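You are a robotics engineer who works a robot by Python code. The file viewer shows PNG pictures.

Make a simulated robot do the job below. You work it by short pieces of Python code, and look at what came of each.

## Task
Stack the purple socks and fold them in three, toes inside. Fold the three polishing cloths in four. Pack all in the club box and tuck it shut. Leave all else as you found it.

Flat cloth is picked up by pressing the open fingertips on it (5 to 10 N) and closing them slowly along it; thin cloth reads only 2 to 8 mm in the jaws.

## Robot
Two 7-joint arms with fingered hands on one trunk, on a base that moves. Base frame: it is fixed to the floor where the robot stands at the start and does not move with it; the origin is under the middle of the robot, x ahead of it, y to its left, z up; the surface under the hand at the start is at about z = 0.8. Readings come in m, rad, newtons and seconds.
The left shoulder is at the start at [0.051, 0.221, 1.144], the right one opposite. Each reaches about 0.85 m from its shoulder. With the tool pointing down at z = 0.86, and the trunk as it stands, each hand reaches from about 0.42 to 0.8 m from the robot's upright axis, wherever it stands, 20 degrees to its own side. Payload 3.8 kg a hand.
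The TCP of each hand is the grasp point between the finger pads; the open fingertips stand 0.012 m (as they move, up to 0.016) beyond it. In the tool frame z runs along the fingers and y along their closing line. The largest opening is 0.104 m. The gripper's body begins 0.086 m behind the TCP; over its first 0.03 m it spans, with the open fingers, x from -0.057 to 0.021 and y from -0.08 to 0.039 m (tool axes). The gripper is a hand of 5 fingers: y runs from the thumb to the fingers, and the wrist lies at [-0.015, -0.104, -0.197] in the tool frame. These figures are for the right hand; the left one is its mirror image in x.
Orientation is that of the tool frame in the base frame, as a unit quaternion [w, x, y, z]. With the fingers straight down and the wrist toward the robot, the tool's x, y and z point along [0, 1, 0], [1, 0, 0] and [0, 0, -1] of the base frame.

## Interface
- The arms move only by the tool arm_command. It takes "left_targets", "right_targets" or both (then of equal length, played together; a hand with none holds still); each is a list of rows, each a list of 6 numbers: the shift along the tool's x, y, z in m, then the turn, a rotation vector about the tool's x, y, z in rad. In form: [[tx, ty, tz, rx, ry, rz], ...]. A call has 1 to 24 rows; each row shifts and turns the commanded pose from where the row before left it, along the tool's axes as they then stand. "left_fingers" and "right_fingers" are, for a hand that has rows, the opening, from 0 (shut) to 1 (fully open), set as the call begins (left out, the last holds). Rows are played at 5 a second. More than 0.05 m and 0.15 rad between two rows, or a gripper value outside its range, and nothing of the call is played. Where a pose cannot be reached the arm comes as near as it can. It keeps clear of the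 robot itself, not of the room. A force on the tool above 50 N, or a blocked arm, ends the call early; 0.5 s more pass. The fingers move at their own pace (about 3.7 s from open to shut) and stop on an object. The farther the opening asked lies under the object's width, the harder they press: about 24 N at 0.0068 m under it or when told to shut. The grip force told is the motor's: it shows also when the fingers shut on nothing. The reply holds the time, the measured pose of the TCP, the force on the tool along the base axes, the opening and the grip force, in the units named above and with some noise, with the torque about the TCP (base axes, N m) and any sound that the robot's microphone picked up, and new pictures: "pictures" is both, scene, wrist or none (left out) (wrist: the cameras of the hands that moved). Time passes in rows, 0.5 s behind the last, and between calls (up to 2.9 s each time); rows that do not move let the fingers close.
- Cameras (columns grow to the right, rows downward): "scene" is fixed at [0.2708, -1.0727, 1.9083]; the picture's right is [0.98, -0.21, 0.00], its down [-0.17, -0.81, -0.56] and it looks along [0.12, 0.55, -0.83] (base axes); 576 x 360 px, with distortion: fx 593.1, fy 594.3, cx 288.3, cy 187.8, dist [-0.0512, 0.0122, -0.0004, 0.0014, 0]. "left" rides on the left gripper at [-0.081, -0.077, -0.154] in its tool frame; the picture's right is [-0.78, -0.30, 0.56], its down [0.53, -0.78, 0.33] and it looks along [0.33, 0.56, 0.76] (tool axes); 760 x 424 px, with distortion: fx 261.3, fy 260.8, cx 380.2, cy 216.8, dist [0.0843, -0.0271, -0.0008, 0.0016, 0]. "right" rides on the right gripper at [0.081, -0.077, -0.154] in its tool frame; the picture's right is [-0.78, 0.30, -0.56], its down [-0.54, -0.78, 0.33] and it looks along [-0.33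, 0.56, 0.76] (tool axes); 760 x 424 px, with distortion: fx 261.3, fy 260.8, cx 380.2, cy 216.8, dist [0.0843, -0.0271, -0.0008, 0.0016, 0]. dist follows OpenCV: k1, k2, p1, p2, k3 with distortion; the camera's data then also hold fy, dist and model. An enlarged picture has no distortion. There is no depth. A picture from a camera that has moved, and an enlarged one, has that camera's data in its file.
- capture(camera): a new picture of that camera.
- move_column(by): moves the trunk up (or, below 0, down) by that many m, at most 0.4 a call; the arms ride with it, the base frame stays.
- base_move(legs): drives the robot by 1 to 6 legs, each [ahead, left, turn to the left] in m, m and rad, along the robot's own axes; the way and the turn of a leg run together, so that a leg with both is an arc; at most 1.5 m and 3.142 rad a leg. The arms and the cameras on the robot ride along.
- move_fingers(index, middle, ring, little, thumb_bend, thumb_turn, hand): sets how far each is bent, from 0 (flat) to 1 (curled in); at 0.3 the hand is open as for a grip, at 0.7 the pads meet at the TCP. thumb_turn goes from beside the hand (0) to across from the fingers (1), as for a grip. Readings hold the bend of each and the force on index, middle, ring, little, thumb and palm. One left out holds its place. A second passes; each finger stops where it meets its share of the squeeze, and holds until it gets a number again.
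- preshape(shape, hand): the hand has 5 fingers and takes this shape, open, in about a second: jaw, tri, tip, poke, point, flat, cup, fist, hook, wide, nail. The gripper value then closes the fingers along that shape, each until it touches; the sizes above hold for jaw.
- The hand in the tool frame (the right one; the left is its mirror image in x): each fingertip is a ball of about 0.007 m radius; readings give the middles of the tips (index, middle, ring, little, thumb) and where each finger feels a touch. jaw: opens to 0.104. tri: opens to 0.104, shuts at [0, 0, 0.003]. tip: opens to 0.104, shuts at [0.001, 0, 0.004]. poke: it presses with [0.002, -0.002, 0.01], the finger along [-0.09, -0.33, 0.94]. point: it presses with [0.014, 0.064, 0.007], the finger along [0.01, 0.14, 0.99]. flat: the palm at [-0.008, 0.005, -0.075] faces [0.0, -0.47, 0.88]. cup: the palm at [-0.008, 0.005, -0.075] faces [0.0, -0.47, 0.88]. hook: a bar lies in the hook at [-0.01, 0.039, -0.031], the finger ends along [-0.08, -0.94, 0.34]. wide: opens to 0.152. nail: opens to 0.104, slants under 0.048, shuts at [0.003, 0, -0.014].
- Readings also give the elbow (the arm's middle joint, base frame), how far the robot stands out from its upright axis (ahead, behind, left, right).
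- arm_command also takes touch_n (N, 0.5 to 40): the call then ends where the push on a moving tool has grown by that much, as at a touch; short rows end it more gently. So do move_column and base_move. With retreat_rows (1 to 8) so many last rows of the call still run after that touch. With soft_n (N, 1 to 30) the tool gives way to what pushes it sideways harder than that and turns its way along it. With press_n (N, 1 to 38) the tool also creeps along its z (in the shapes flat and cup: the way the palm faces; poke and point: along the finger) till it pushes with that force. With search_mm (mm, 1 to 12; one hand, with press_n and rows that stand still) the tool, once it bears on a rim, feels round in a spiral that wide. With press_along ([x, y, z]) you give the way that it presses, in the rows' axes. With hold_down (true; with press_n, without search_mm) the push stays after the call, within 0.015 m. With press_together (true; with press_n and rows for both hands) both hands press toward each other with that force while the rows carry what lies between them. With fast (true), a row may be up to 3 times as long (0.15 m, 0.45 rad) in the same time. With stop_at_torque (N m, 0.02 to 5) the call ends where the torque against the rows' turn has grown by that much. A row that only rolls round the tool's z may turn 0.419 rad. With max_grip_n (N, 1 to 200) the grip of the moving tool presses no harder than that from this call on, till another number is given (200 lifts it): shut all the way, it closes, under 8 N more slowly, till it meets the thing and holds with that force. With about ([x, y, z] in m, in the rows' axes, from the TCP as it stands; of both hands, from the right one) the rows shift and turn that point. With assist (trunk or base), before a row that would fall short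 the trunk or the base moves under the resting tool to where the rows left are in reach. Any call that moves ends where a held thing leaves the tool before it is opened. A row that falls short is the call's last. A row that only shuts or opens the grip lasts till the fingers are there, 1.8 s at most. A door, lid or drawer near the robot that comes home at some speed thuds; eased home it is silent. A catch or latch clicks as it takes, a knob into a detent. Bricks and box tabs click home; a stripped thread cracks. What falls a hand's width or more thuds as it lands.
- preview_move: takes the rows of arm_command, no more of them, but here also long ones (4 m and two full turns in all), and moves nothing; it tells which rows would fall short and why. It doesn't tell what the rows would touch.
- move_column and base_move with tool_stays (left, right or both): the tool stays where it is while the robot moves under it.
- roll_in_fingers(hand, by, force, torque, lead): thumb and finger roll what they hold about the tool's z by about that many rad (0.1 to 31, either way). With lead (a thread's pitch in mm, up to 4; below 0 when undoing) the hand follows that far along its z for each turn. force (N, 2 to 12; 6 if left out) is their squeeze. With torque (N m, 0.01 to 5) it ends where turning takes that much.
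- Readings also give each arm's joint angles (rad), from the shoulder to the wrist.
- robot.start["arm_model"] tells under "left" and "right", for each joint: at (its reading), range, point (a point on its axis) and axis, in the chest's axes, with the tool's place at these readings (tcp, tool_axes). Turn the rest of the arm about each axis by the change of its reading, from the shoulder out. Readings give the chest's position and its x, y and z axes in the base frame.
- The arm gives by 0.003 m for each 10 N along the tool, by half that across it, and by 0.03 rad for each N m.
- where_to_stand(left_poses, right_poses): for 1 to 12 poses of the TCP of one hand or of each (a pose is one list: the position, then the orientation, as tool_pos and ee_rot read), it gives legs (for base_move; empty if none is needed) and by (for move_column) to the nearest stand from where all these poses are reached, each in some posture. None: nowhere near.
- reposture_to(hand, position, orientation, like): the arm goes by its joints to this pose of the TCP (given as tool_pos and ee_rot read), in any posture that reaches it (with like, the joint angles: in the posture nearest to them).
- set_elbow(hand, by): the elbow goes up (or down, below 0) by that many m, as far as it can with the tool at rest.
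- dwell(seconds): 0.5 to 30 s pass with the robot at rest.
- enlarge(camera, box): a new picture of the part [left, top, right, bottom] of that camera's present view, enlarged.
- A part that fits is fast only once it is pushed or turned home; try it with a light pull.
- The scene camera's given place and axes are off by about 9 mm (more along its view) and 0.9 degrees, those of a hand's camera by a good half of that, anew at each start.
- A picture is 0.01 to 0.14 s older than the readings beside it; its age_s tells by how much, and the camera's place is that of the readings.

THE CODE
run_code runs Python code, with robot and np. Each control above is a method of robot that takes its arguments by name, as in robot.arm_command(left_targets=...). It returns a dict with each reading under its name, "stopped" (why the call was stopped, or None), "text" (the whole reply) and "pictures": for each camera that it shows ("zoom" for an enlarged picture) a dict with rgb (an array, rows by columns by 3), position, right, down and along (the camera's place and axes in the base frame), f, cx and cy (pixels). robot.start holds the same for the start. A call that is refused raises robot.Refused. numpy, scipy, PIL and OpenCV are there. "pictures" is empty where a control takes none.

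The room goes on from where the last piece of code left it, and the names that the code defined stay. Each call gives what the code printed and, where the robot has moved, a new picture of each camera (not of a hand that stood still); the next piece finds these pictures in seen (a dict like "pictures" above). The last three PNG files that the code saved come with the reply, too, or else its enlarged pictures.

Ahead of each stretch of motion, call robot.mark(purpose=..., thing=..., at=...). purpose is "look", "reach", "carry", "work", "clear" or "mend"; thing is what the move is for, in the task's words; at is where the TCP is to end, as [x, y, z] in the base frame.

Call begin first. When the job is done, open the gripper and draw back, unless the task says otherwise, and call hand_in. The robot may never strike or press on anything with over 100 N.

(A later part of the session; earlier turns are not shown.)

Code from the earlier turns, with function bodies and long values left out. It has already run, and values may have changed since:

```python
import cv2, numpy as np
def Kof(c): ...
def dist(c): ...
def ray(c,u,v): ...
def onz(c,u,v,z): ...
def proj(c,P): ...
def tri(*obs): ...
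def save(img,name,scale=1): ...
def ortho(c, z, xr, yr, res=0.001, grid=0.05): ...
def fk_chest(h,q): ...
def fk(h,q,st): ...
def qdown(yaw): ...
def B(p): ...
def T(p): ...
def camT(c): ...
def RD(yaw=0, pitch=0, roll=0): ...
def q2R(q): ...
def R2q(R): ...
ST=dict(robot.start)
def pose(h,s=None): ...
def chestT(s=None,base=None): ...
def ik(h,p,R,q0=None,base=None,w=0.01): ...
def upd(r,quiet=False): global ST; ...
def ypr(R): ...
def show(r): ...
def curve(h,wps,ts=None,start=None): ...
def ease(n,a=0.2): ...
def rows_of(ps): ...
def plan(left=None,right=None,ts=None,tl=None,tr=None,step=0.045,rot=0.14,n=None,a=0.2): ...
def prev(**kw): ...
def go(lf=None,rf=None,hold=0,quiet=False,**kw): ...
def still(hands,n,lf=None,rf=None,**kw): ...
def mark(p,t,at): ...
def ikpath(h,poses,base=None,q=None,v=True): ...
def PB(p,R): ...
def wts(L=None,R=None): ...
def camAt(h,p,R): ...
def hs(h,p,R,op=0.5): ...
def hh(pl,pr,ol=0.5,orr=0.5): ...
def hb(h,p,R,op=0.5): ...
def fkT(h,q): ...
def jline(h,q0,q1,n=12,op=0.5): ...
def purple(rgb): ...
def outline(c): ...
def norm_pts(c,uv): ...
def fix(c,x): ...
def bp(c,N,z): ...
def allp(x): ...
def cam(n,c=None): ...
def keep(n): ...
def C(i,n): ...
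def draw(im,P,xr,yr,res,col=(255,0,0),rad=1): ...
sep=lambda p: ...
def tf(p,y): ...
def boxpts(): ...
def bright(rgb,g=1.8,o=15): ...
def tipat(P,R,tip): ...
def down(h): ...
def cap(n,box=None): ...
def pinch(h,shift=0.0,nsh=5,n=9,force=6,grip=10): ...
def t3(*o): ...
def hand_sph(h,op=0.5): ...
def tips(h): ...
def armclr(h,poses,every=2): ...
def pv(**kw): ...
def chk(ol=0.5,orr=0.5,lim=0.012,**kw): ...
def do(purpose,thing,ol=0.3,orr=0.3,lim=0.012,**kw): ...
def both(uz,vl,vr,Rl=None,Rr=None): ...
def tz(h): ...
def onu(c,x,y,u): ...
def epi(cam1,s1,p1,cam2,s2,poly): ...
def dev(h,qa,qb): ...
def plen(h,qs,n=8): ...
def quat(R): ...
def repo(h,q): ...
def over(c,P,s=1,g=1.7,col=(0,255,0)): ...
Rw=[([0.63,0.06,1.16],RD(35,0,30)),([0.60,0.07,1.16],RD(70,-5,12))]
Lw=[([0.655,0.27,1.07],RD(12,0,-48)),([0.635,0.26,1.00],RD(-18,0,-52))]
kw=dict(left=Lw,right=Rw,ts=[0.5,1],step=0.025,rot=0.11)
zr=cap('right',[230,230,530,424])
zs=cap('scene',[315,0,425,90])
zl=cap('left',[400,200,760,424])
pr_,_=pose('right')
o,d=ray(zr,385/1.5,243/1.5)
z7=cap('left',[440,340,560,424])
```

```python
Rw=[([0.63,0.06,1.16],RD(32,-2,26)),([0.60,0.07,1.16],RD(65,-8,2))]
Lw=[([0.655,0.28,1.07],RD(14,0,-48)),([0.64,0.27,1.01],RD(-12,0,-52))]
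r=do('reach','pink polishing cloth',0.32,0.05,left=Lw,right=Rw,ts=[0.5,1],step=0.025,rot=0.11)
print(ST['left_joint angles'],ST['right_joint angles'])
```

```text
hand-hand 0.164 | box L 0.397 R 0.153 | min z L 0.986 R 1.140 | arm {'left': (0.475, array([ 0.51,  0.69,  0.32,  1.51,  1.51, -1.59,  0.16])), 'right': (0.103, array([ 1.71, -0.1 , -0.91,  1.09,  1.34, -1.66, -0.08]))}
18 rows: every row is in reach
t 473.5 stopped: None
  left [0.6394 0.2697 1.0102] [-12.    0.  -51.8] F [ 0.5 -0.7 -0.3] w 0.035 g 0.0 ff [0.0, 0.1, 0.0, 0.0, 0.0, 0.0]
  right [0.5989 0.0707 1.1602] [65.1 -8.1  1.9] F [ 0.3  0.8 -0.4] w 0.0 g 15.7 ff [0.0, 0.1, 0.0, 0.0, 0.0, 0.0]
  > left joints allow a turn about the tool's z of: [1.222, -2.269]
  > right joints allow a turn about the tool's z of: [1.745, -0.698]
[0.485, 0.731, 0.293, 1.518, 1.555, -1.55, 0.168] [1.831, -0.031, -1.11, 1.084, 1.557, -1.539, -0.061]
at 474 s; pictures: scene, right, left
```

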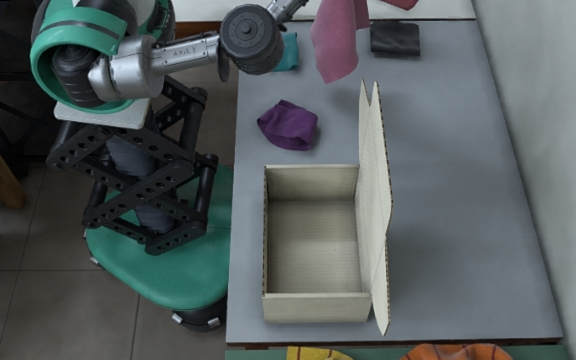

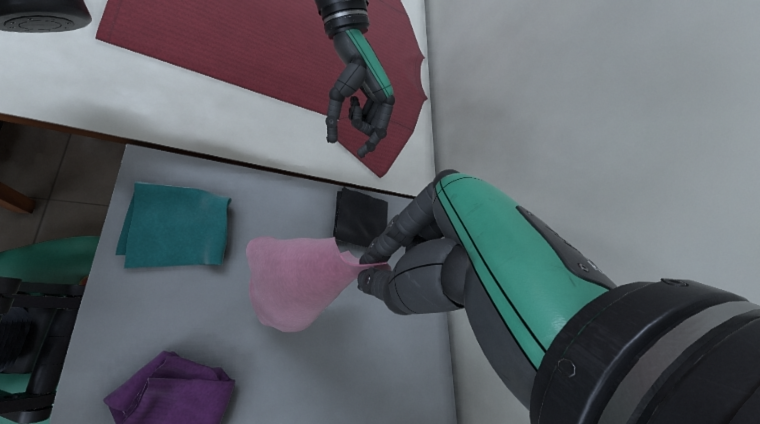

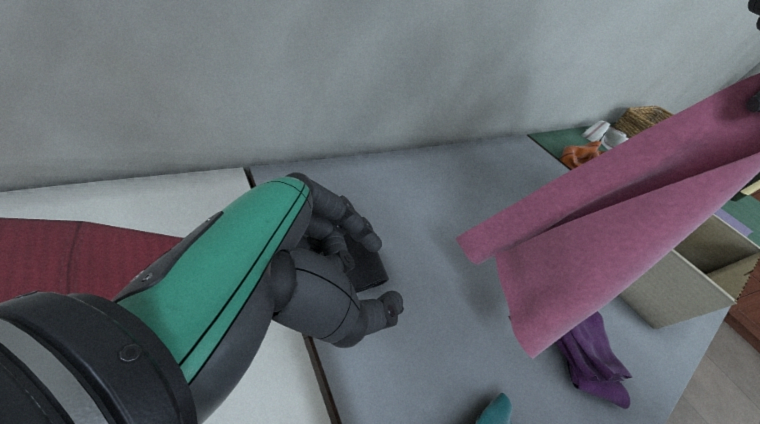

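```python
zr=cap('right',[180,200,530,424]);save(bright(zr['rgb'],1.8,10),'a.png',1.4)
zs=cap('scene',[290,0,410,90]);save(bright(zs['rgb'],1.7,10),'b.png',1.6)
zl=cap('left',[330,100,760,424]);save(bright(zl['rgb'],1.7,10),'c.png',1.5)
```

```text
at 476 s; pictures: a.png, b.png, c.png
```

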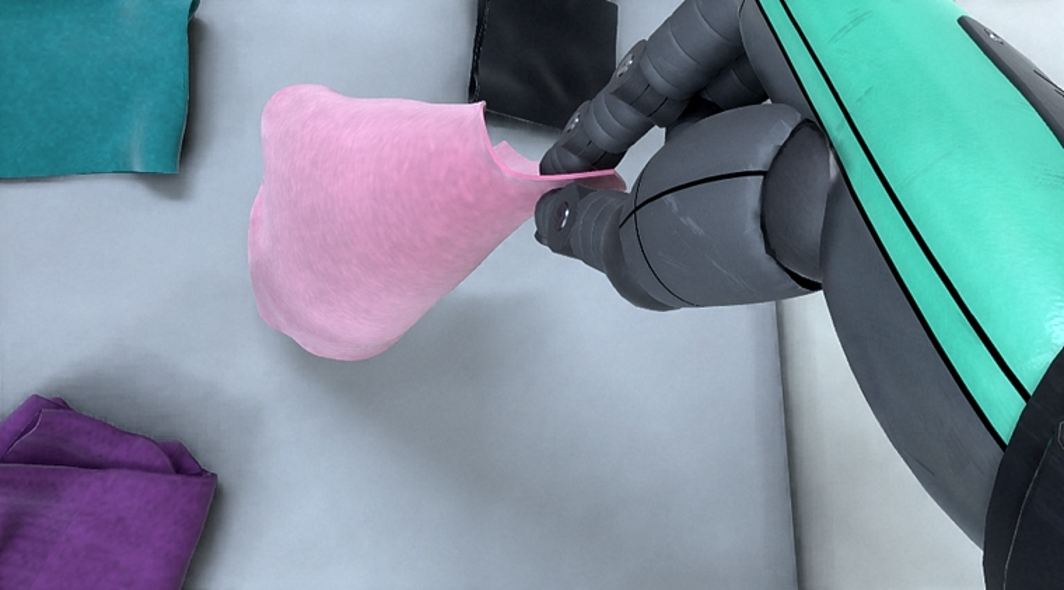

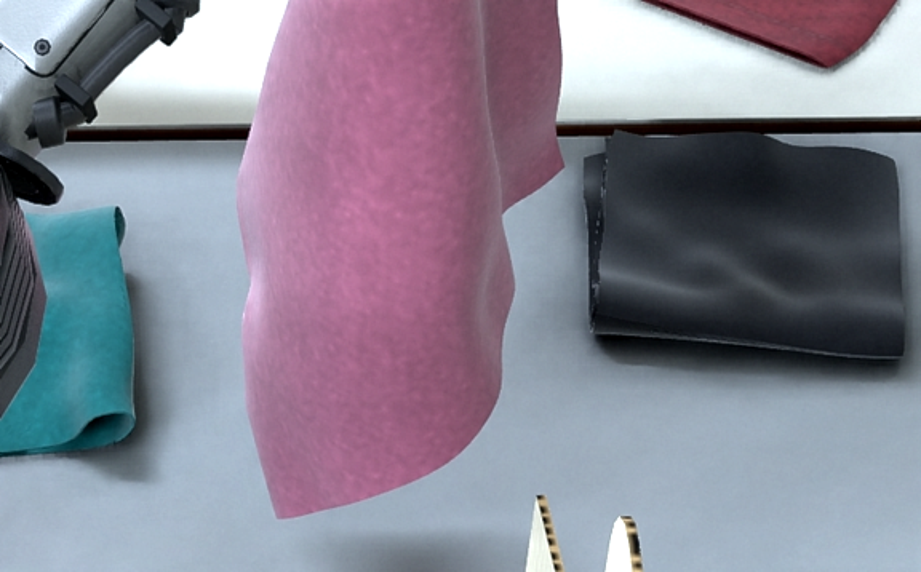

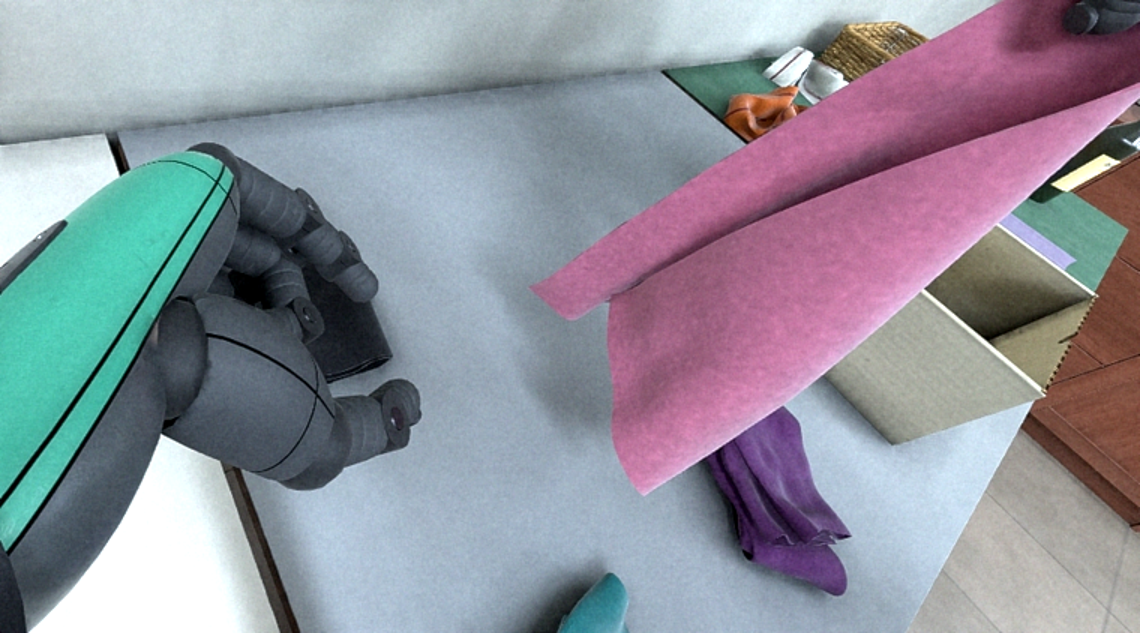

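```python
A_=(zr,1.4);B_=(zs,1.6);C_=(zl,1.5)
print('NL',t3((*A_,484,102),(*C_,610,297)),t3((*A_,484,102),(*B_,563,165)),t3((*C_,610,297),(*B_,563,165)))
print('FR',t3((*A_,500,143),(*C_,530,287)),t3((*B_,563,165),(*C_,530,287)),t3((*A_,500,143),(*B_,563,165)))
print('low',t3((*B_,278,518),(*C_,645,495)))
be=[(484,102),(440,104),(380,101),(345,97),(315,86),(280,88),(263,110)]
for p in [(608,330),(612,370),(612,420),(625,465),(645,495)]: print(p,epi(zl,1.5,p,zr,1.4,be))
se=[(484,102),(485,130),(492,158),(510,175),(550,178)]
for p in [(640,285),(680,260),(740,228),(830,192)]: print(p,epi(zl,1.5,p,zr,1.4,se))
```

```text
NL (array([0.6225, 0.1305, 0.9911]), [0.0056, 0.0056]) (array([0.6626, 0.1491, 0.9085]), [0.0045, 0.0045]) (array([0.6408, 0.09  , 0.9587]), [0.0163, 0.0163])
FR (array([0.6567, 0.1183, 0.9375]), [0.0017, 0.0017]) (array([0.6584, 0.1179, 0.9369]), [0.0032, 0.0032]) (array([0.6603, 0.1189, 0.9363]), [0.0014, 0.0014])
low (array([0.5364, 0.0448, 0.8285]), [0.0188, 0.0188])
(608, 330) (array([0.606 , 0.1305, 0.9742]), [0.0001, 0.0001], array([431., 104.]))
(612, 370) (array([0.5903, 0.1324, 0.9612]), [0.0003, 0.0003], array([395., 102.]))
(612, 420) (array([0.571 , 0.1361, 0.9429]), [0.0002, 0.0002], array([350.,  98.]))
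(625, 465) (array([0.5511, 0.1415, 0.9365]), [0.0001, 0.0001], array([310.,  86.]))
(645, 495) (array([0.5346, 0.1352, 0.9281]), [0.0, 0.0], array([272.,  98.]))
(640, 285) (array([0.6176, 0.1272, 1.0064]), [0.0051, 0.0051], array([484., 102.]))
(680, 260) (array([0.6129, 0.1227, 1.0269]), [0.0026, 0.0026], array([484., 102.]))
(740, 228) (array([0.6062, 0.1173, 1.0525]), [0.0004, 0.0004], array([484., 102.]))
(830, 192) (array([0.5971, 0.1066, 1.0803]), [0.0, 0.0], array([484., 115.]))
at 476 s; pictures: none, as the robot has not moved
```

```python
zr=cap('right',[290,215,390,280]);save(bright(zr['rgb'],1.5,10),'a.png',1.4)
zl=cap('left',[445,195,585,300]);save(bright(zl['rgb'],1.8,15),'c.png',1.5)
zs=cap('scene',[320,0,390,70]);save(bright(zs['rgb'],1.7,10),'b.png',1.6)
```

```text
at 476 s; pictures: a.png, c.png, b.png
```

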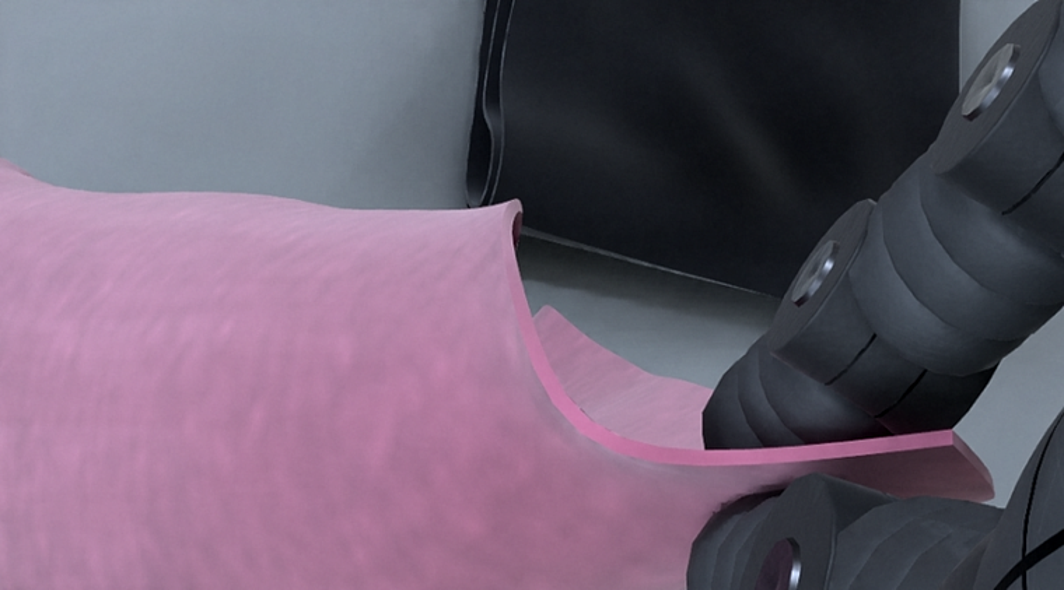

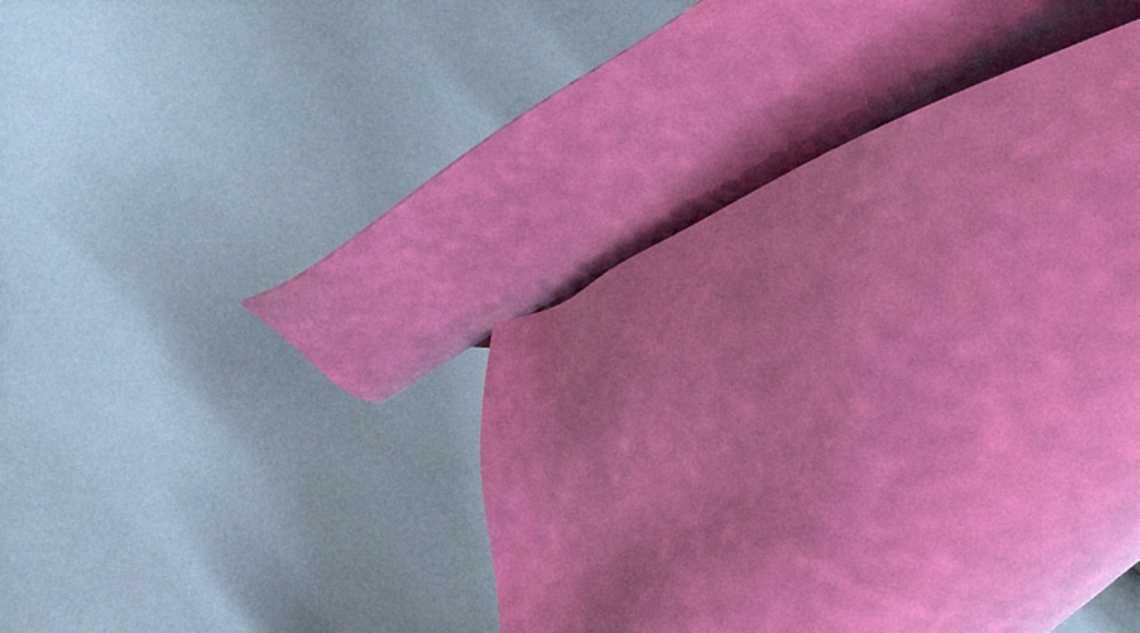

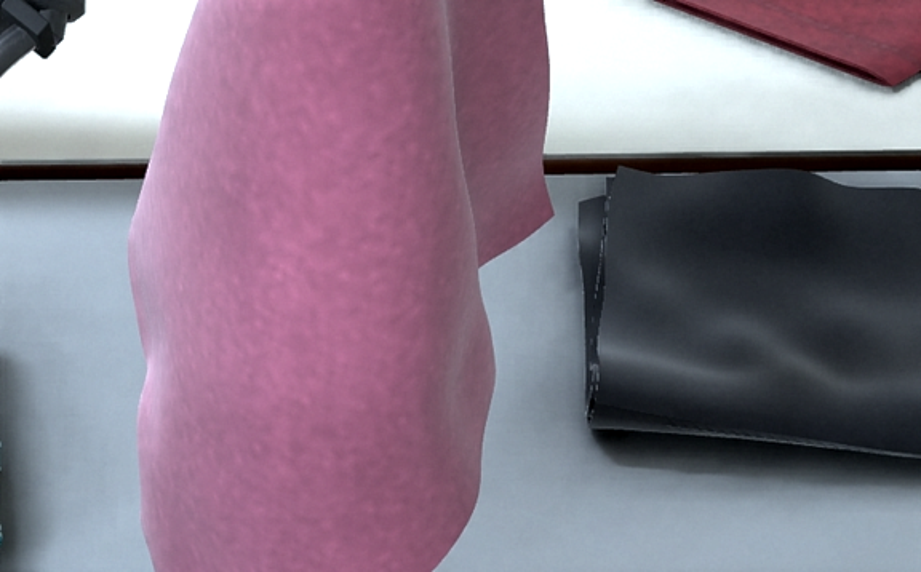

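```python
Rw=[([0.615,0.065,1.16],RD(60,-10,-40))]
ikpath('right',Rw)
r=do('work','pink polishing cloth',0.32,0.05,right=Rw,step=0.025,rot=0.11)
print(ST['left_joint angles'],ST['right_joint angles'])
```

```text
right [0.615 0.065 1.16 ] [ 60. -10. -40.] err 0.0000 0.000 [ 1.96  0.   -1.36  1.46  1.11 -1.48  0.04] elb [ 0.41 -0.25  1.25] wr [0.48 0.06 1.34]
hand-hand 0.198 | box L 0.432 R 0.246 | min z L 0.986 R 1.147 | arm {'right': (0.15, array([ 1.97,  0.  , -1.37,  1.46,  1.12, -1.47,  0.04]))}
9 rows: every row is in reach
t 477.7 stopped: None
  left [0.6397 0.2699 1.01  ] [-11.8  -0.  -51.8] F [ 0.1 -0.5 -0.3] w 0.035 g 0.0 ff [0.0, 0.0, 0.0, 0.0, 0.0, 0.0]
  right [0.6157 0.0647 1.1598] [ 59.7 -10.2 -39.8] F [ 0.2  0.4 -0.1] w 0.0 g 15.7 ff [0.0, 0.0, 0.1, 0.0, 0.0, 0.0]
  > right joints allow a turn about the tool's z of: [1.571, -1.047]
[0.483, 0.731, 0.293, 1.517, 1.553, -1.548, 0.164] [1.972, 0.0, -1.374, 1.454, 1.121, -1.478, 0.042]
at 478 s; pictures: scene, right
```

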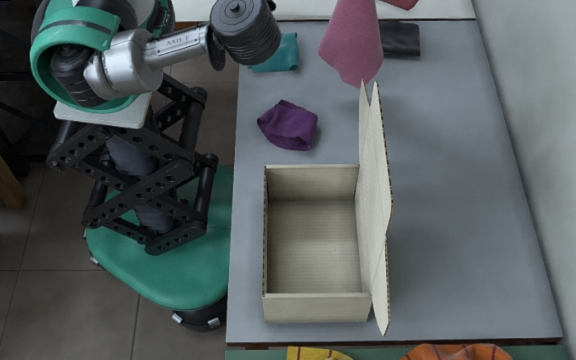

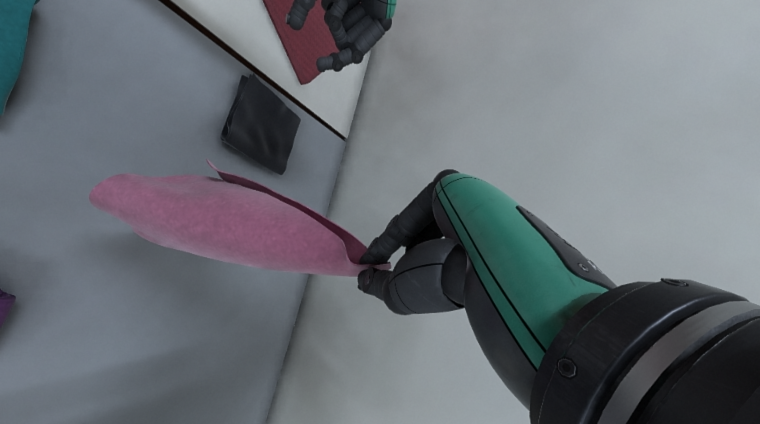

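```python
zr=cap('right',[180,150,530,424]);save(bright(zr['rgb'],1.8,10),'a.png',1.4)
zs=cap('scene',[290,0,410,90]);save(bright(zs['rgb'],1.7,10),'b.png',1.6)
zl=cap('left',[330,100,760,424]);save(bright(zl['rgb'],1.7,10),'c.png',1.5)
```

```text
at 480 s; pictures: a.png, b.png, c.png
```

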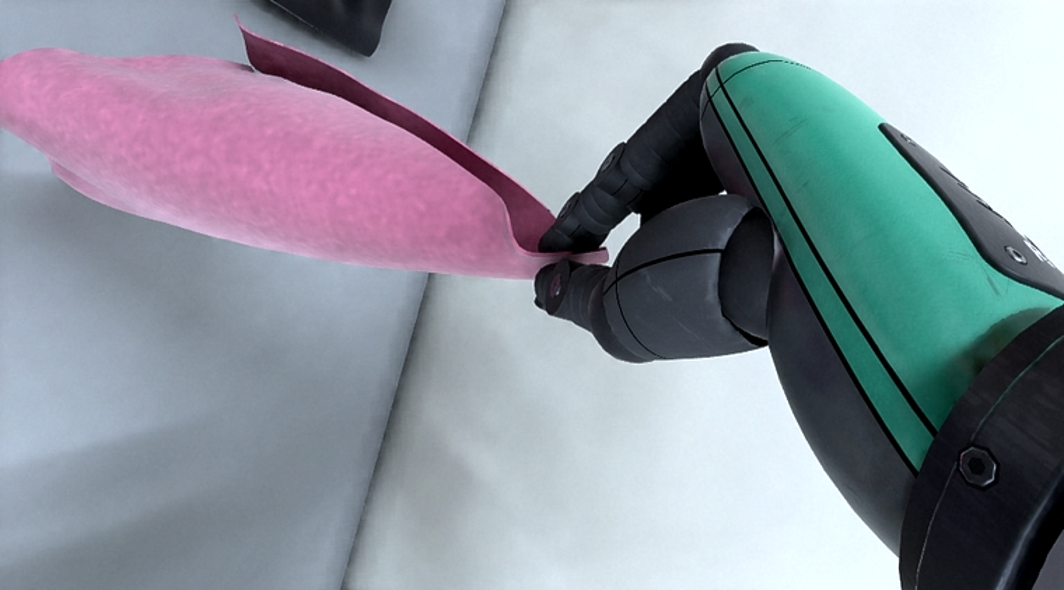

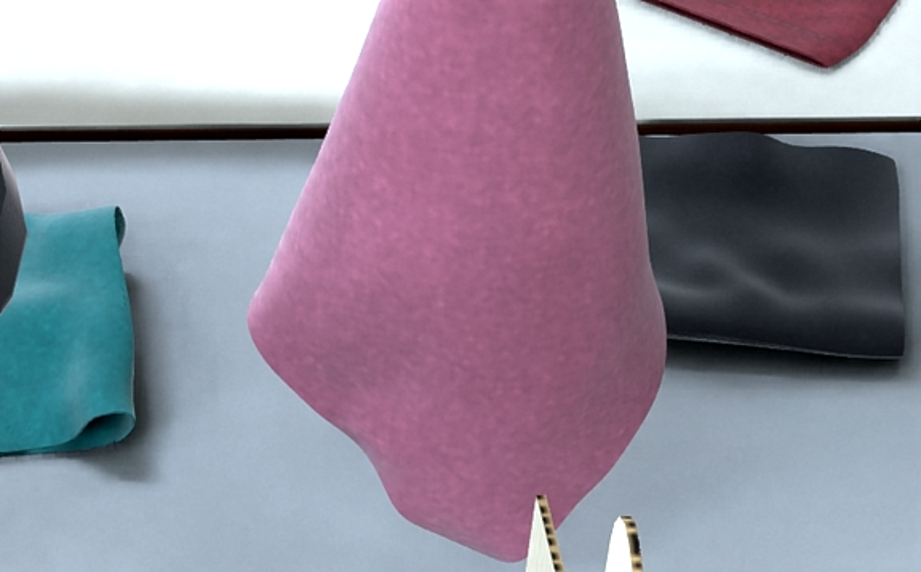

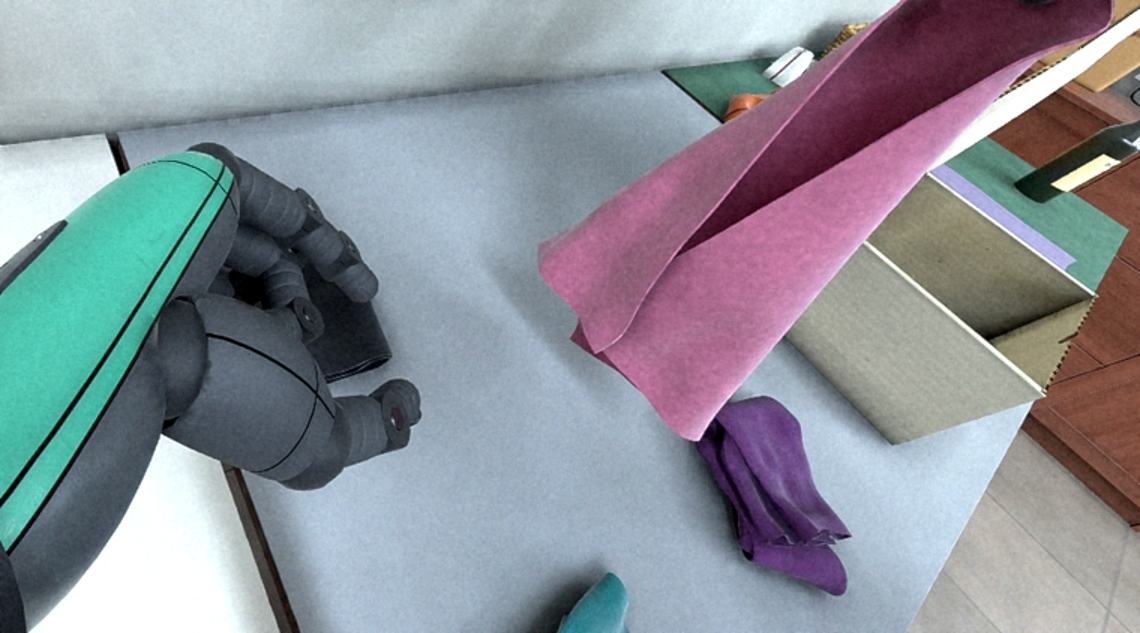

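```python
Rw=[([0.595,0.065,1.16],RD(56,-6,5)),([0.58,0.06,1.16],RD(50,2,52))]
ikpath('right',Rw)
r=do('mend','pink polishing cloth',0.32,0.05,right=Rw,step=0.025,rot=0.125)
print(ST['left_joint angles'],ST['right_joint angles'])
```

```text
right [0.595 0.065 1.16 ] [56. -6.  5.] err 0.0000 0.000 [ 1.79  0.04 -1.1   1.21  1.51 -1.51  0.15] elb [ 0.42 -0.27  1.21] wr [ 0.57 -0.02  1.37]
right [0.58 0.06 1.16] [50.  2. 52.] err 0.0000 0.000 [ 1.42  0.17 -0.83  1.26  1.84 -1.34  0.33] elb [ 0.41 -0.31  1.11] wr [ 0.64 -0.13  1.27]
hand-hand 0.198 | box L 0.432 R 0.119 | min z L 0.986 R 1.136 | arm {'right': (0.066, array([ 1.42,  0.17, -0.83,  1.26,  1.84, -1.34,  0.33]))}
17 rows: every row is in reach
t 483.8 stopped: None
  left [0.6397 0.2697 1.0102] [-11.8   0.  -51.7] F [ 0.  -0.6 -0.2] w 0.035 g 0.1 ff [0.0, 0.1, 0.0, 0.0, 0.0, 0.0]
  right [0.5799 0.0599 1.1602] [50.3  2.3 52.2] F [ 0.2  1.8 -1.1] w 0.0 g 16.4 ff [0.0, 0.0, 0.0, 0.0, 0.1, 0.0]
  > right joints allow a turn about the tool's z of: [1.745, -1.047]
[0.482, 0.73, 0.291, 1.515, 1.553, -1.546, 0.162] [1.41, 0.164, -0.822, 1.258, 1.834, -1.346, 0.323]
at 484 s; pictures: scene, right
```

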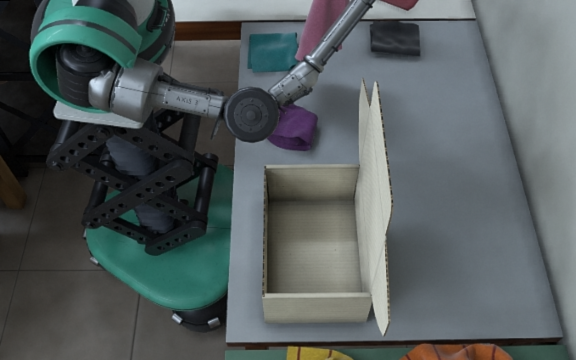

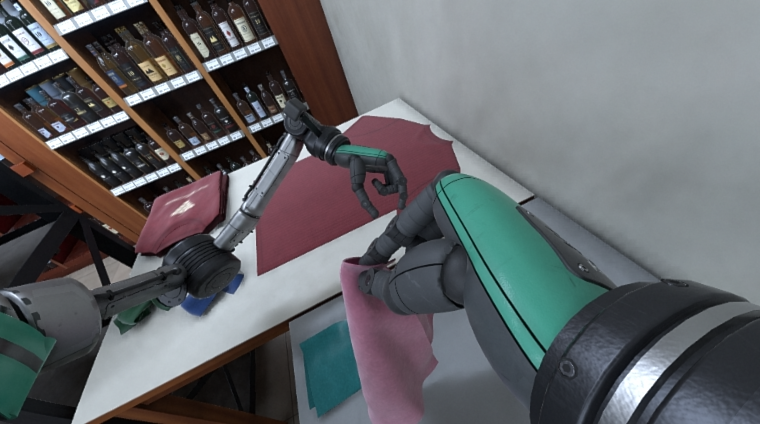

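```python
zr=cap('right',[180,150,530,424]);save(bright(zr['rgb'],1.8,10),'a.png',1.4)
zs=cap('scene',[280,0,400,90]);save(bright(zs['rgb'],1.7,10),'b.png',1.6)
zl=cap('left',[330,100,760,424]);save(bright(zl['rgb'],1.7,10),'c.png',1.5)
```

```text
at 485 s; pictures: a.png, b.png, c.png
```

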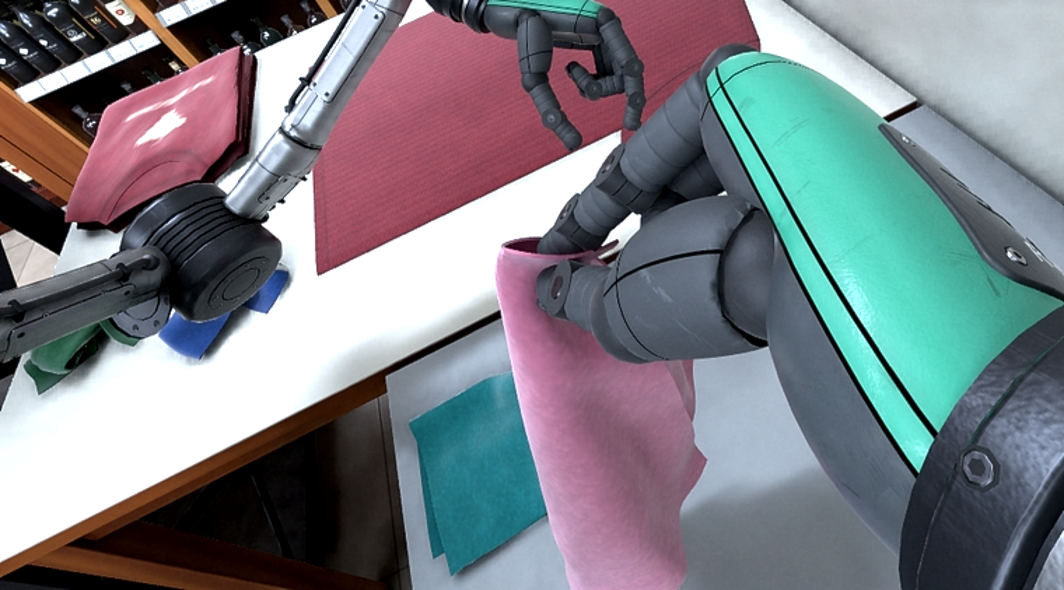

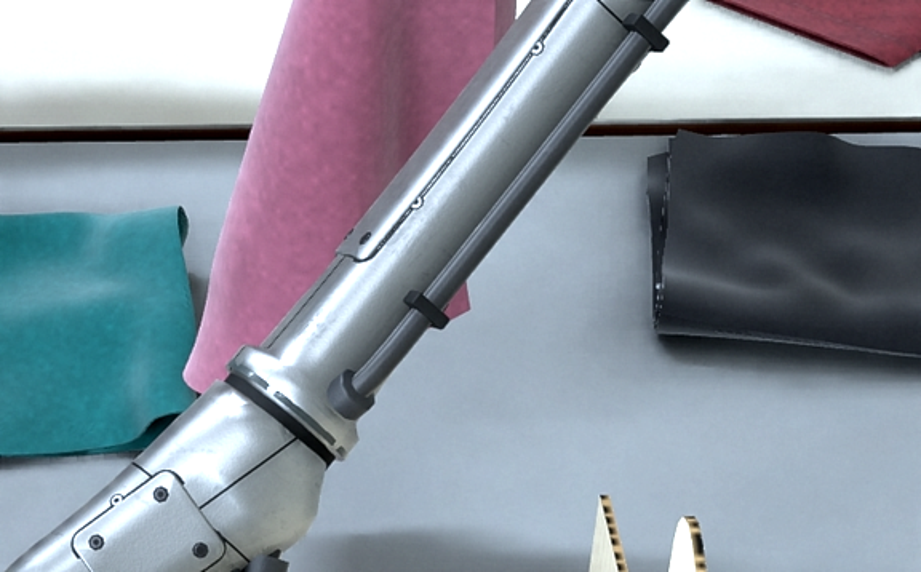

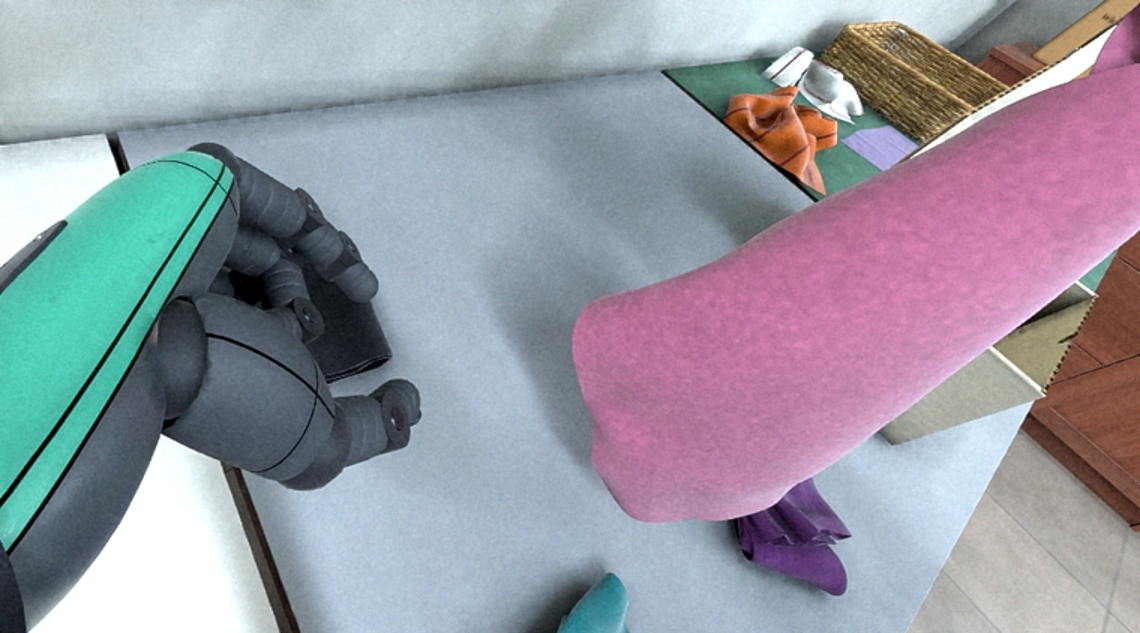

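```python
print(t3((zr,1.4,705,460),(zs,1.6,468,308)),t3((zr,1.4,693,420),(zs,1.6,468,308)),t3((zr,1.4,685,585),(zs,1.6,468,308)))
zr2=cap('right',[370,290,480,424]);save(bright(zr2['rgb'],1.8,10),'a.png',1.4)
zs2=cap('scene',[305,0,365,60]);save(bright(zs2['rgb'],1.7,10),'b.png',1.6)
print(t3((zs,1.6,190,385),(zl,1.5,640,520)),t3((zs,1.6,190,385),(zl,1.5,595,465)))
```

```text
(array([0.5964, 0.057 , 0.9234]), [0.0026, 0.0026]) (array([0.6012, 0.0913, 0.8912]), [0.0018, 0.0018]) (array([ 0.575 , -0.0053,  0.9864]), [0.0167, 0.0167])
(array([0.5047, 0.0861, 0.8549]), [0.0088, 0.0088]) (array([0.5241, 0.0884, 0.8522]), [0.028, 0.028])
at 485 s; pictures: a.png, b.png
```

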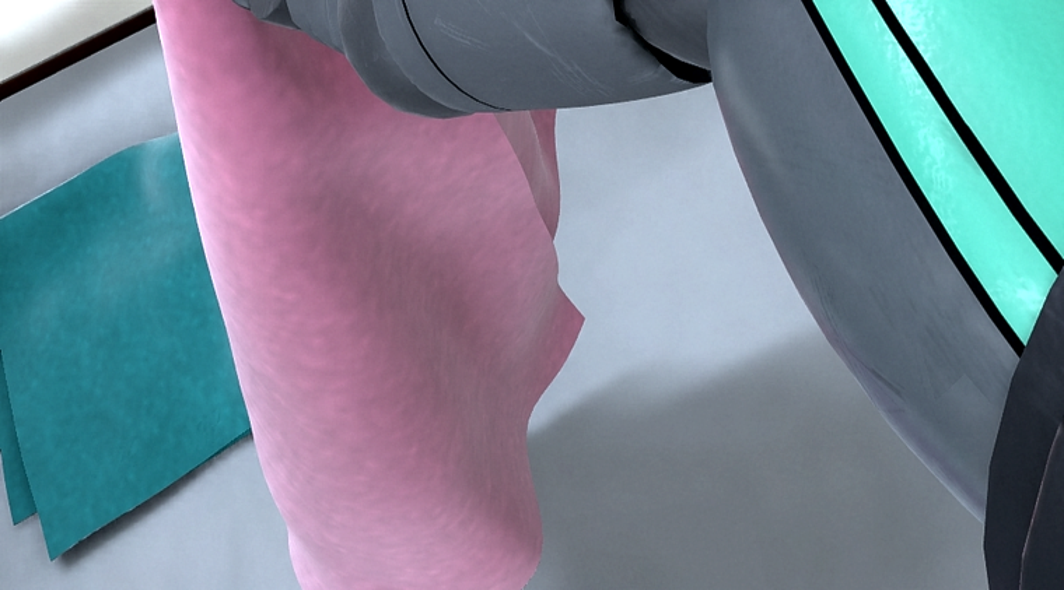

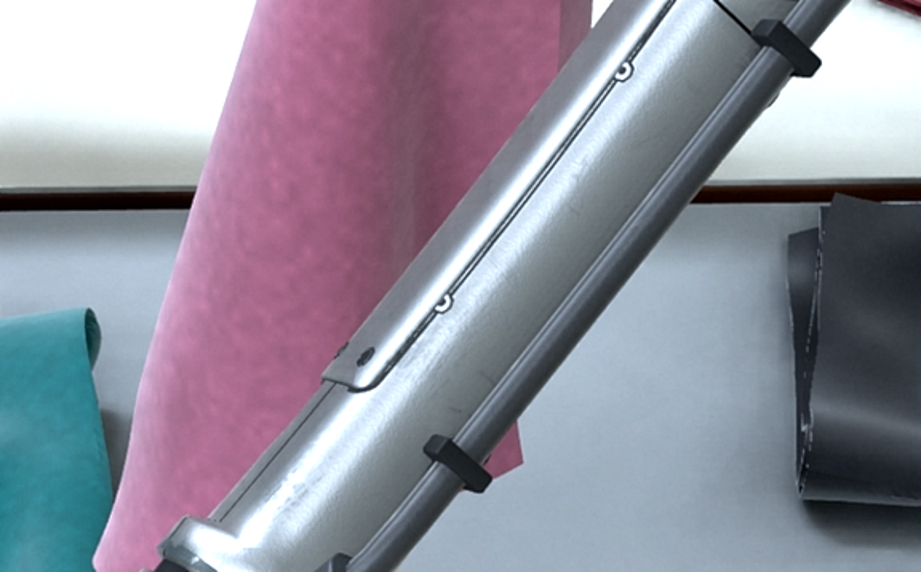

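```python
for yw in (120,150,170):
    print('yaw',yw)
    P_=[([0.58,0.06,1.16],RD(60,0,10)),([0.58,0.06,1.16],RD(65,-10,-35)),([0.57,0.05,1.13],RD((65+yw)/2,-10,-45)),([0.55,0.04,1.066],RD(yw,-5,-50)),([0.565,0.04,1.02],RD(yw,-10,-50)),([0.61,0.04,0.982],RD(yw,-20,-50)),([0.673,0.04,0.907],RD(yw,-25,-50)),([0.55,0.04,0.826],RD(yw,-45,-50))]
    ikpath('right',P_)
```

```text
yaw 120
right [0.58 0.06 1.16] [60. -0. 10.] err 0.0000 0.000 [ 1.68  0.13 -1.02  1.35  1.54 -1.45  0.14] elb [ 0.42 -0.29  1.19] wr [ 0.57 -0.06  1.35]
right [0.58 0.06 1.16] [ 65. -10. -35.] err 0.0000 0.000 [ 1.91  0.07 -1.28  1.59  1.17 -1.52  0.03] elb [ 0.41 -0.27  1.24] wr [0.46 0.04 1.35]
right [0.57 0.05 1.13] [ 92.5 -10.  -45. ] err 0.0000 0.000 [ 1.77  0.32 -1.28  1.9   1.16 -1.22 -0.39] elb [ 0.4  -0.35  1.2 ] wr [ 0.44 -0.03  1.3 ]
right [0.55  0.04  1.066] [120.  -5. -50.] err 0.0000 0.000 [ 1.46  0.56 -1.22  2.02  1.41 -0.89 -1.08] elb [ 0.37 -0.41  1.12] wr [ 0.47 -0.11  1.21]
right [0.565 0.04  1.02 ] [120. -10. -50.] err 0.0000 0.000 [ 1.43  0.53 -1.31  1.98  1.31 -0.87 -1.13] elb [ 0.37 -0.4   1.11] wr [ 0.48 -0.1   1.17]
right [0.61  0.04  0.982] [120. -20. -50.] err 0.0000 0.000 [ 1.45  0.44 -1.39  1.81  1.22 -0.9  -1.22] elb [ 0.39 -0.38  1.11] wr [ 0.51 -0.07  1.15]
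right [0.673 0.04  0.907] [120. -25. -50.] err 0.0000 0.000 [ 1.39  0.31 -1.47  1.5   1.21 -0.79 -1.43] elb [ 0.39 -0.34  1.09] wr [ 0.57 -0.06  1.08]
right [0.55  0.04  0.826] [120. -45. -50.] err 0.0000 0.000 [ 1.22  0.29 -1.67  1.86  0.51 -1.11 -1.  ] elb [ 0.38 -0.33  1.04] wr [ 0.42 -0.01  1.  ]
yaw 150
right [0.58 0.06 1.16] [60. -0. 10.] err 0.0000 0.000 [ 1.68  0.13 -1.02  1.35  1.54 -1.45  0.14] elb [ 0.42 -0.29  1.19] wr [ 0.57 -0.06  1.35]
right [0.58 0.06 1.16] [ 65. -10. -35.] err 0.0000 0.000 [ 1.91  0.07 -1.28  1.59  1.17 -1.52  0.03] elb [ 0.41 -0.27  1.24] wr [0.46 0.04 1.35]
right [0.57 0.05 1.13] [107.5 -10.  -45. ] err 0.0000 0.000 [ 1.66  0.37 -1.18  1.87  1.33 -1.16 -0.77] elb [ 0.4  -0.36  1.17] wr [ 0.47 -0.06  1.3 ]
right [0.55  0.04  1.066] [150.  -5. -50.] err 0.0000 0.000 [ 1.26  0.38 -0.93  1.7   1.83 -1.3  -1.87] elb [ 0.38 -0.37  1.07] wr [ 0.56 -0.13  1.21]
right [0.565 0.04  1.02 ] [150. -10. -50.] err 0.0000 0.000 [ 1.21  0.38 -0.99  1.68  1.74 -1.26 -1.97] elb [ 0.37 -0.37  1.06] wr [ 0.56 -0.12  1.17]
right [0.61  0.04  0.982] [150. -20. -50.] err 0.0000 0.000 [ 1.24  0.34 -1.07  1.56  1.61 -1.22 -2.11] elb [ 0.38 -0.35  1.06] wr [ 0.58 -0.11  1.15]
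right [0.673 0.04  0.907] [150. -25. -50.] err 0.0000 0.000 [ 1.21  0.21 -1.12  1.23  1.56 -1.15 -2.39] elb [ 0.39 -0.32  1.05] wr [ 0.63 -0.1   1.08]
right [0.55  0.04  0.826] [150. -45. -50.] err 0.0000 0.000 [ 0.91  0.42 -1.29  1.86  0.84 -1.01 -2.  ] elb [ 0.32 -0.37  0.98] wr [ 0.46 -0.07  1.  ]
yaw 170
right [0.58 0.06 1.16] [60. -0. 10.] err 0.0000 0.000 [ 1.68  0.13 -1.02  1.35  1.54 -1.45  0.14] elb [ 0.42 -0.29  1.19] wr [ 0.57 -0.06  1.35]
right [0.58 0.06 1.16] [ 65. -10. -35.] err 0.0000 0.000 [ 1.91  0.07 -1.28  1.59  1.17 -1.52  0.03] elb [ 0.41 -0.27  1.24] wr [0.46 0.04 1.35]
right [0.57 0.05 1.13] [117.5 -10.  -45. ] err 0.0000 0.000 [ 1.57  0.36 -1.09  1.83  1.45 -1.18 -1.03] elb [ 0.4  -0.36  1.15] wr [ 0.49 -0.08  1.3 ]
right [0.55  0.04  1.066] [170.  -5. -50.] err 0.0000 0.000 [ 1.29  0.21 -0.87  1.4   1.95 -1.63 -2.21] elb [ 0.4  -0.32  1.08] wr [ 0.62 -0.12  1.21]
right [0.565 0.04  1.02 ] [170. -10. -50.] err 0.0000 0.000 [ 1.24  0.22 -0.92  1.39  1.86 -1.58 -2.33] elb [ 0.39 -0.32  1.06] wr [ 0.62 -0.11  1.17]
right [0.61  0.04  0.982] [170. -20. -50.] err 0.0000 0.000 [ 1.25  0.2  -0.98  1.28  1.73 -1.52 -2.53] elb [ 0.39 -0.31  1.06] wr [ 0.64 -0.11  1.15]
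right [0.673 0.04  0.907] [170. -25. -50.] err 0.0000 0.000 [ 1.27  0.05 -1.03  0.87  1.66 -1.44 -2.86] elb [ 0.4  -0.27  1.07] wr [ 0.68 -0.11  1.08]
right [0.55  0.04  0.826] [170. -45. -50.] err 0.0000 0.000 [ 0.89  0.42 -1.18  1.74  1.17 -1.09 -2.57] elb [ 0.32 -0.37  0.98] wr [ 0.5 -0.1  1. ]
at 485 s; pictures: none, as the robot has not moved
```

```python
Rw=[([0.595,0.06,1.16],RD(68,-8,-12))]
r=do('mend','pink polishing cloth',0.32,0.05,right=Rw,step=0.025,rot=0.125)
print(ST['left_joint angles'],ST['right_joint angles'])
```

```text
hand-hand 0.227 | box L 0.432 R 0.118 | min z L 0.986 R 1.136 | arm {'right': (0.066, array([ 1.83,  0.04, -1.14,  1.31,  1.42, -1.51, -0.09]))}
13 rows: every row is in reach
t 487.8 stopped: None
  left [0.6398 0.2697 1.0101] [-11.8   0.  -51.7] F [ 0.  -0.6  0. ] w 0.035 g 0.0 ff [0.1, 0.0, 0.1, 0.0, 0.1, 0.0]
  right [0.5953 0.0604 1.1601] [ 67.7  -8.2 -11.9] F [ 0.   0.4 -0.2] w 0.0 g 16.2 ff [0.0, 0.0, 0.0, 0.1, 0.0, 0.0]
  > right joints allow a turn about the tool's z of: [1.92, -0.873]
[0.485, 0.731, 0.293, 1.518, 1.555, -1.548, 0.166] [1.847, 0.04, -1.157, 1.304, 1.435, -1.51, -0.079]
at 488 s; pictures: scene, right
```

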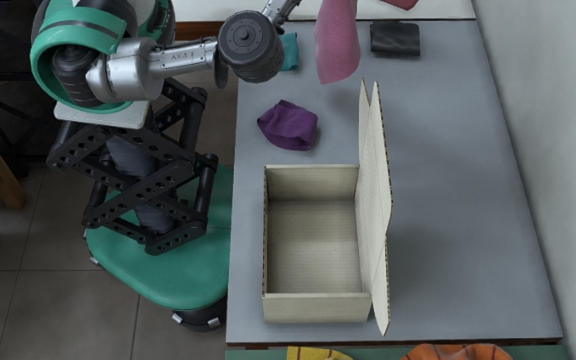

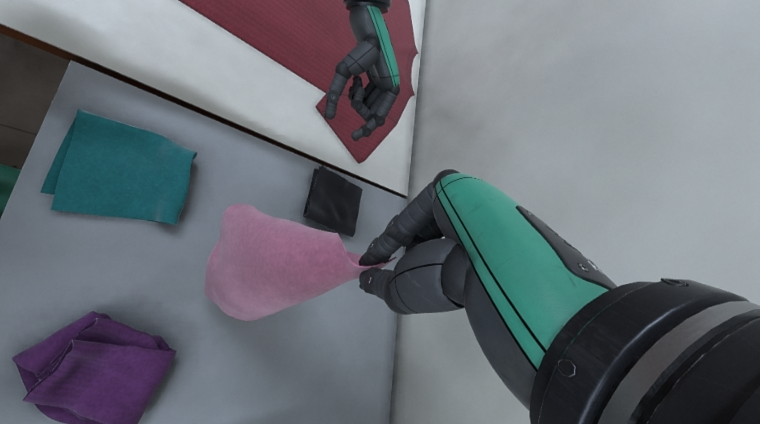

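```python
zr=cap('right',[180,150,460,340]);save(bright(zr['rgb'],1.8,10),'a.png',1.4)
zs=cap('scene',[290,0,410,90]);save(bright(zs['rgb'],1.7,10),'b.png',1.6)
zl=cap('left',[330,160,680,380]);save(bright(zl['rgb'],1.7,10),'c.png',1.5)
```

```text
at 489 s; pictures: a.png, b.png, c.png
```

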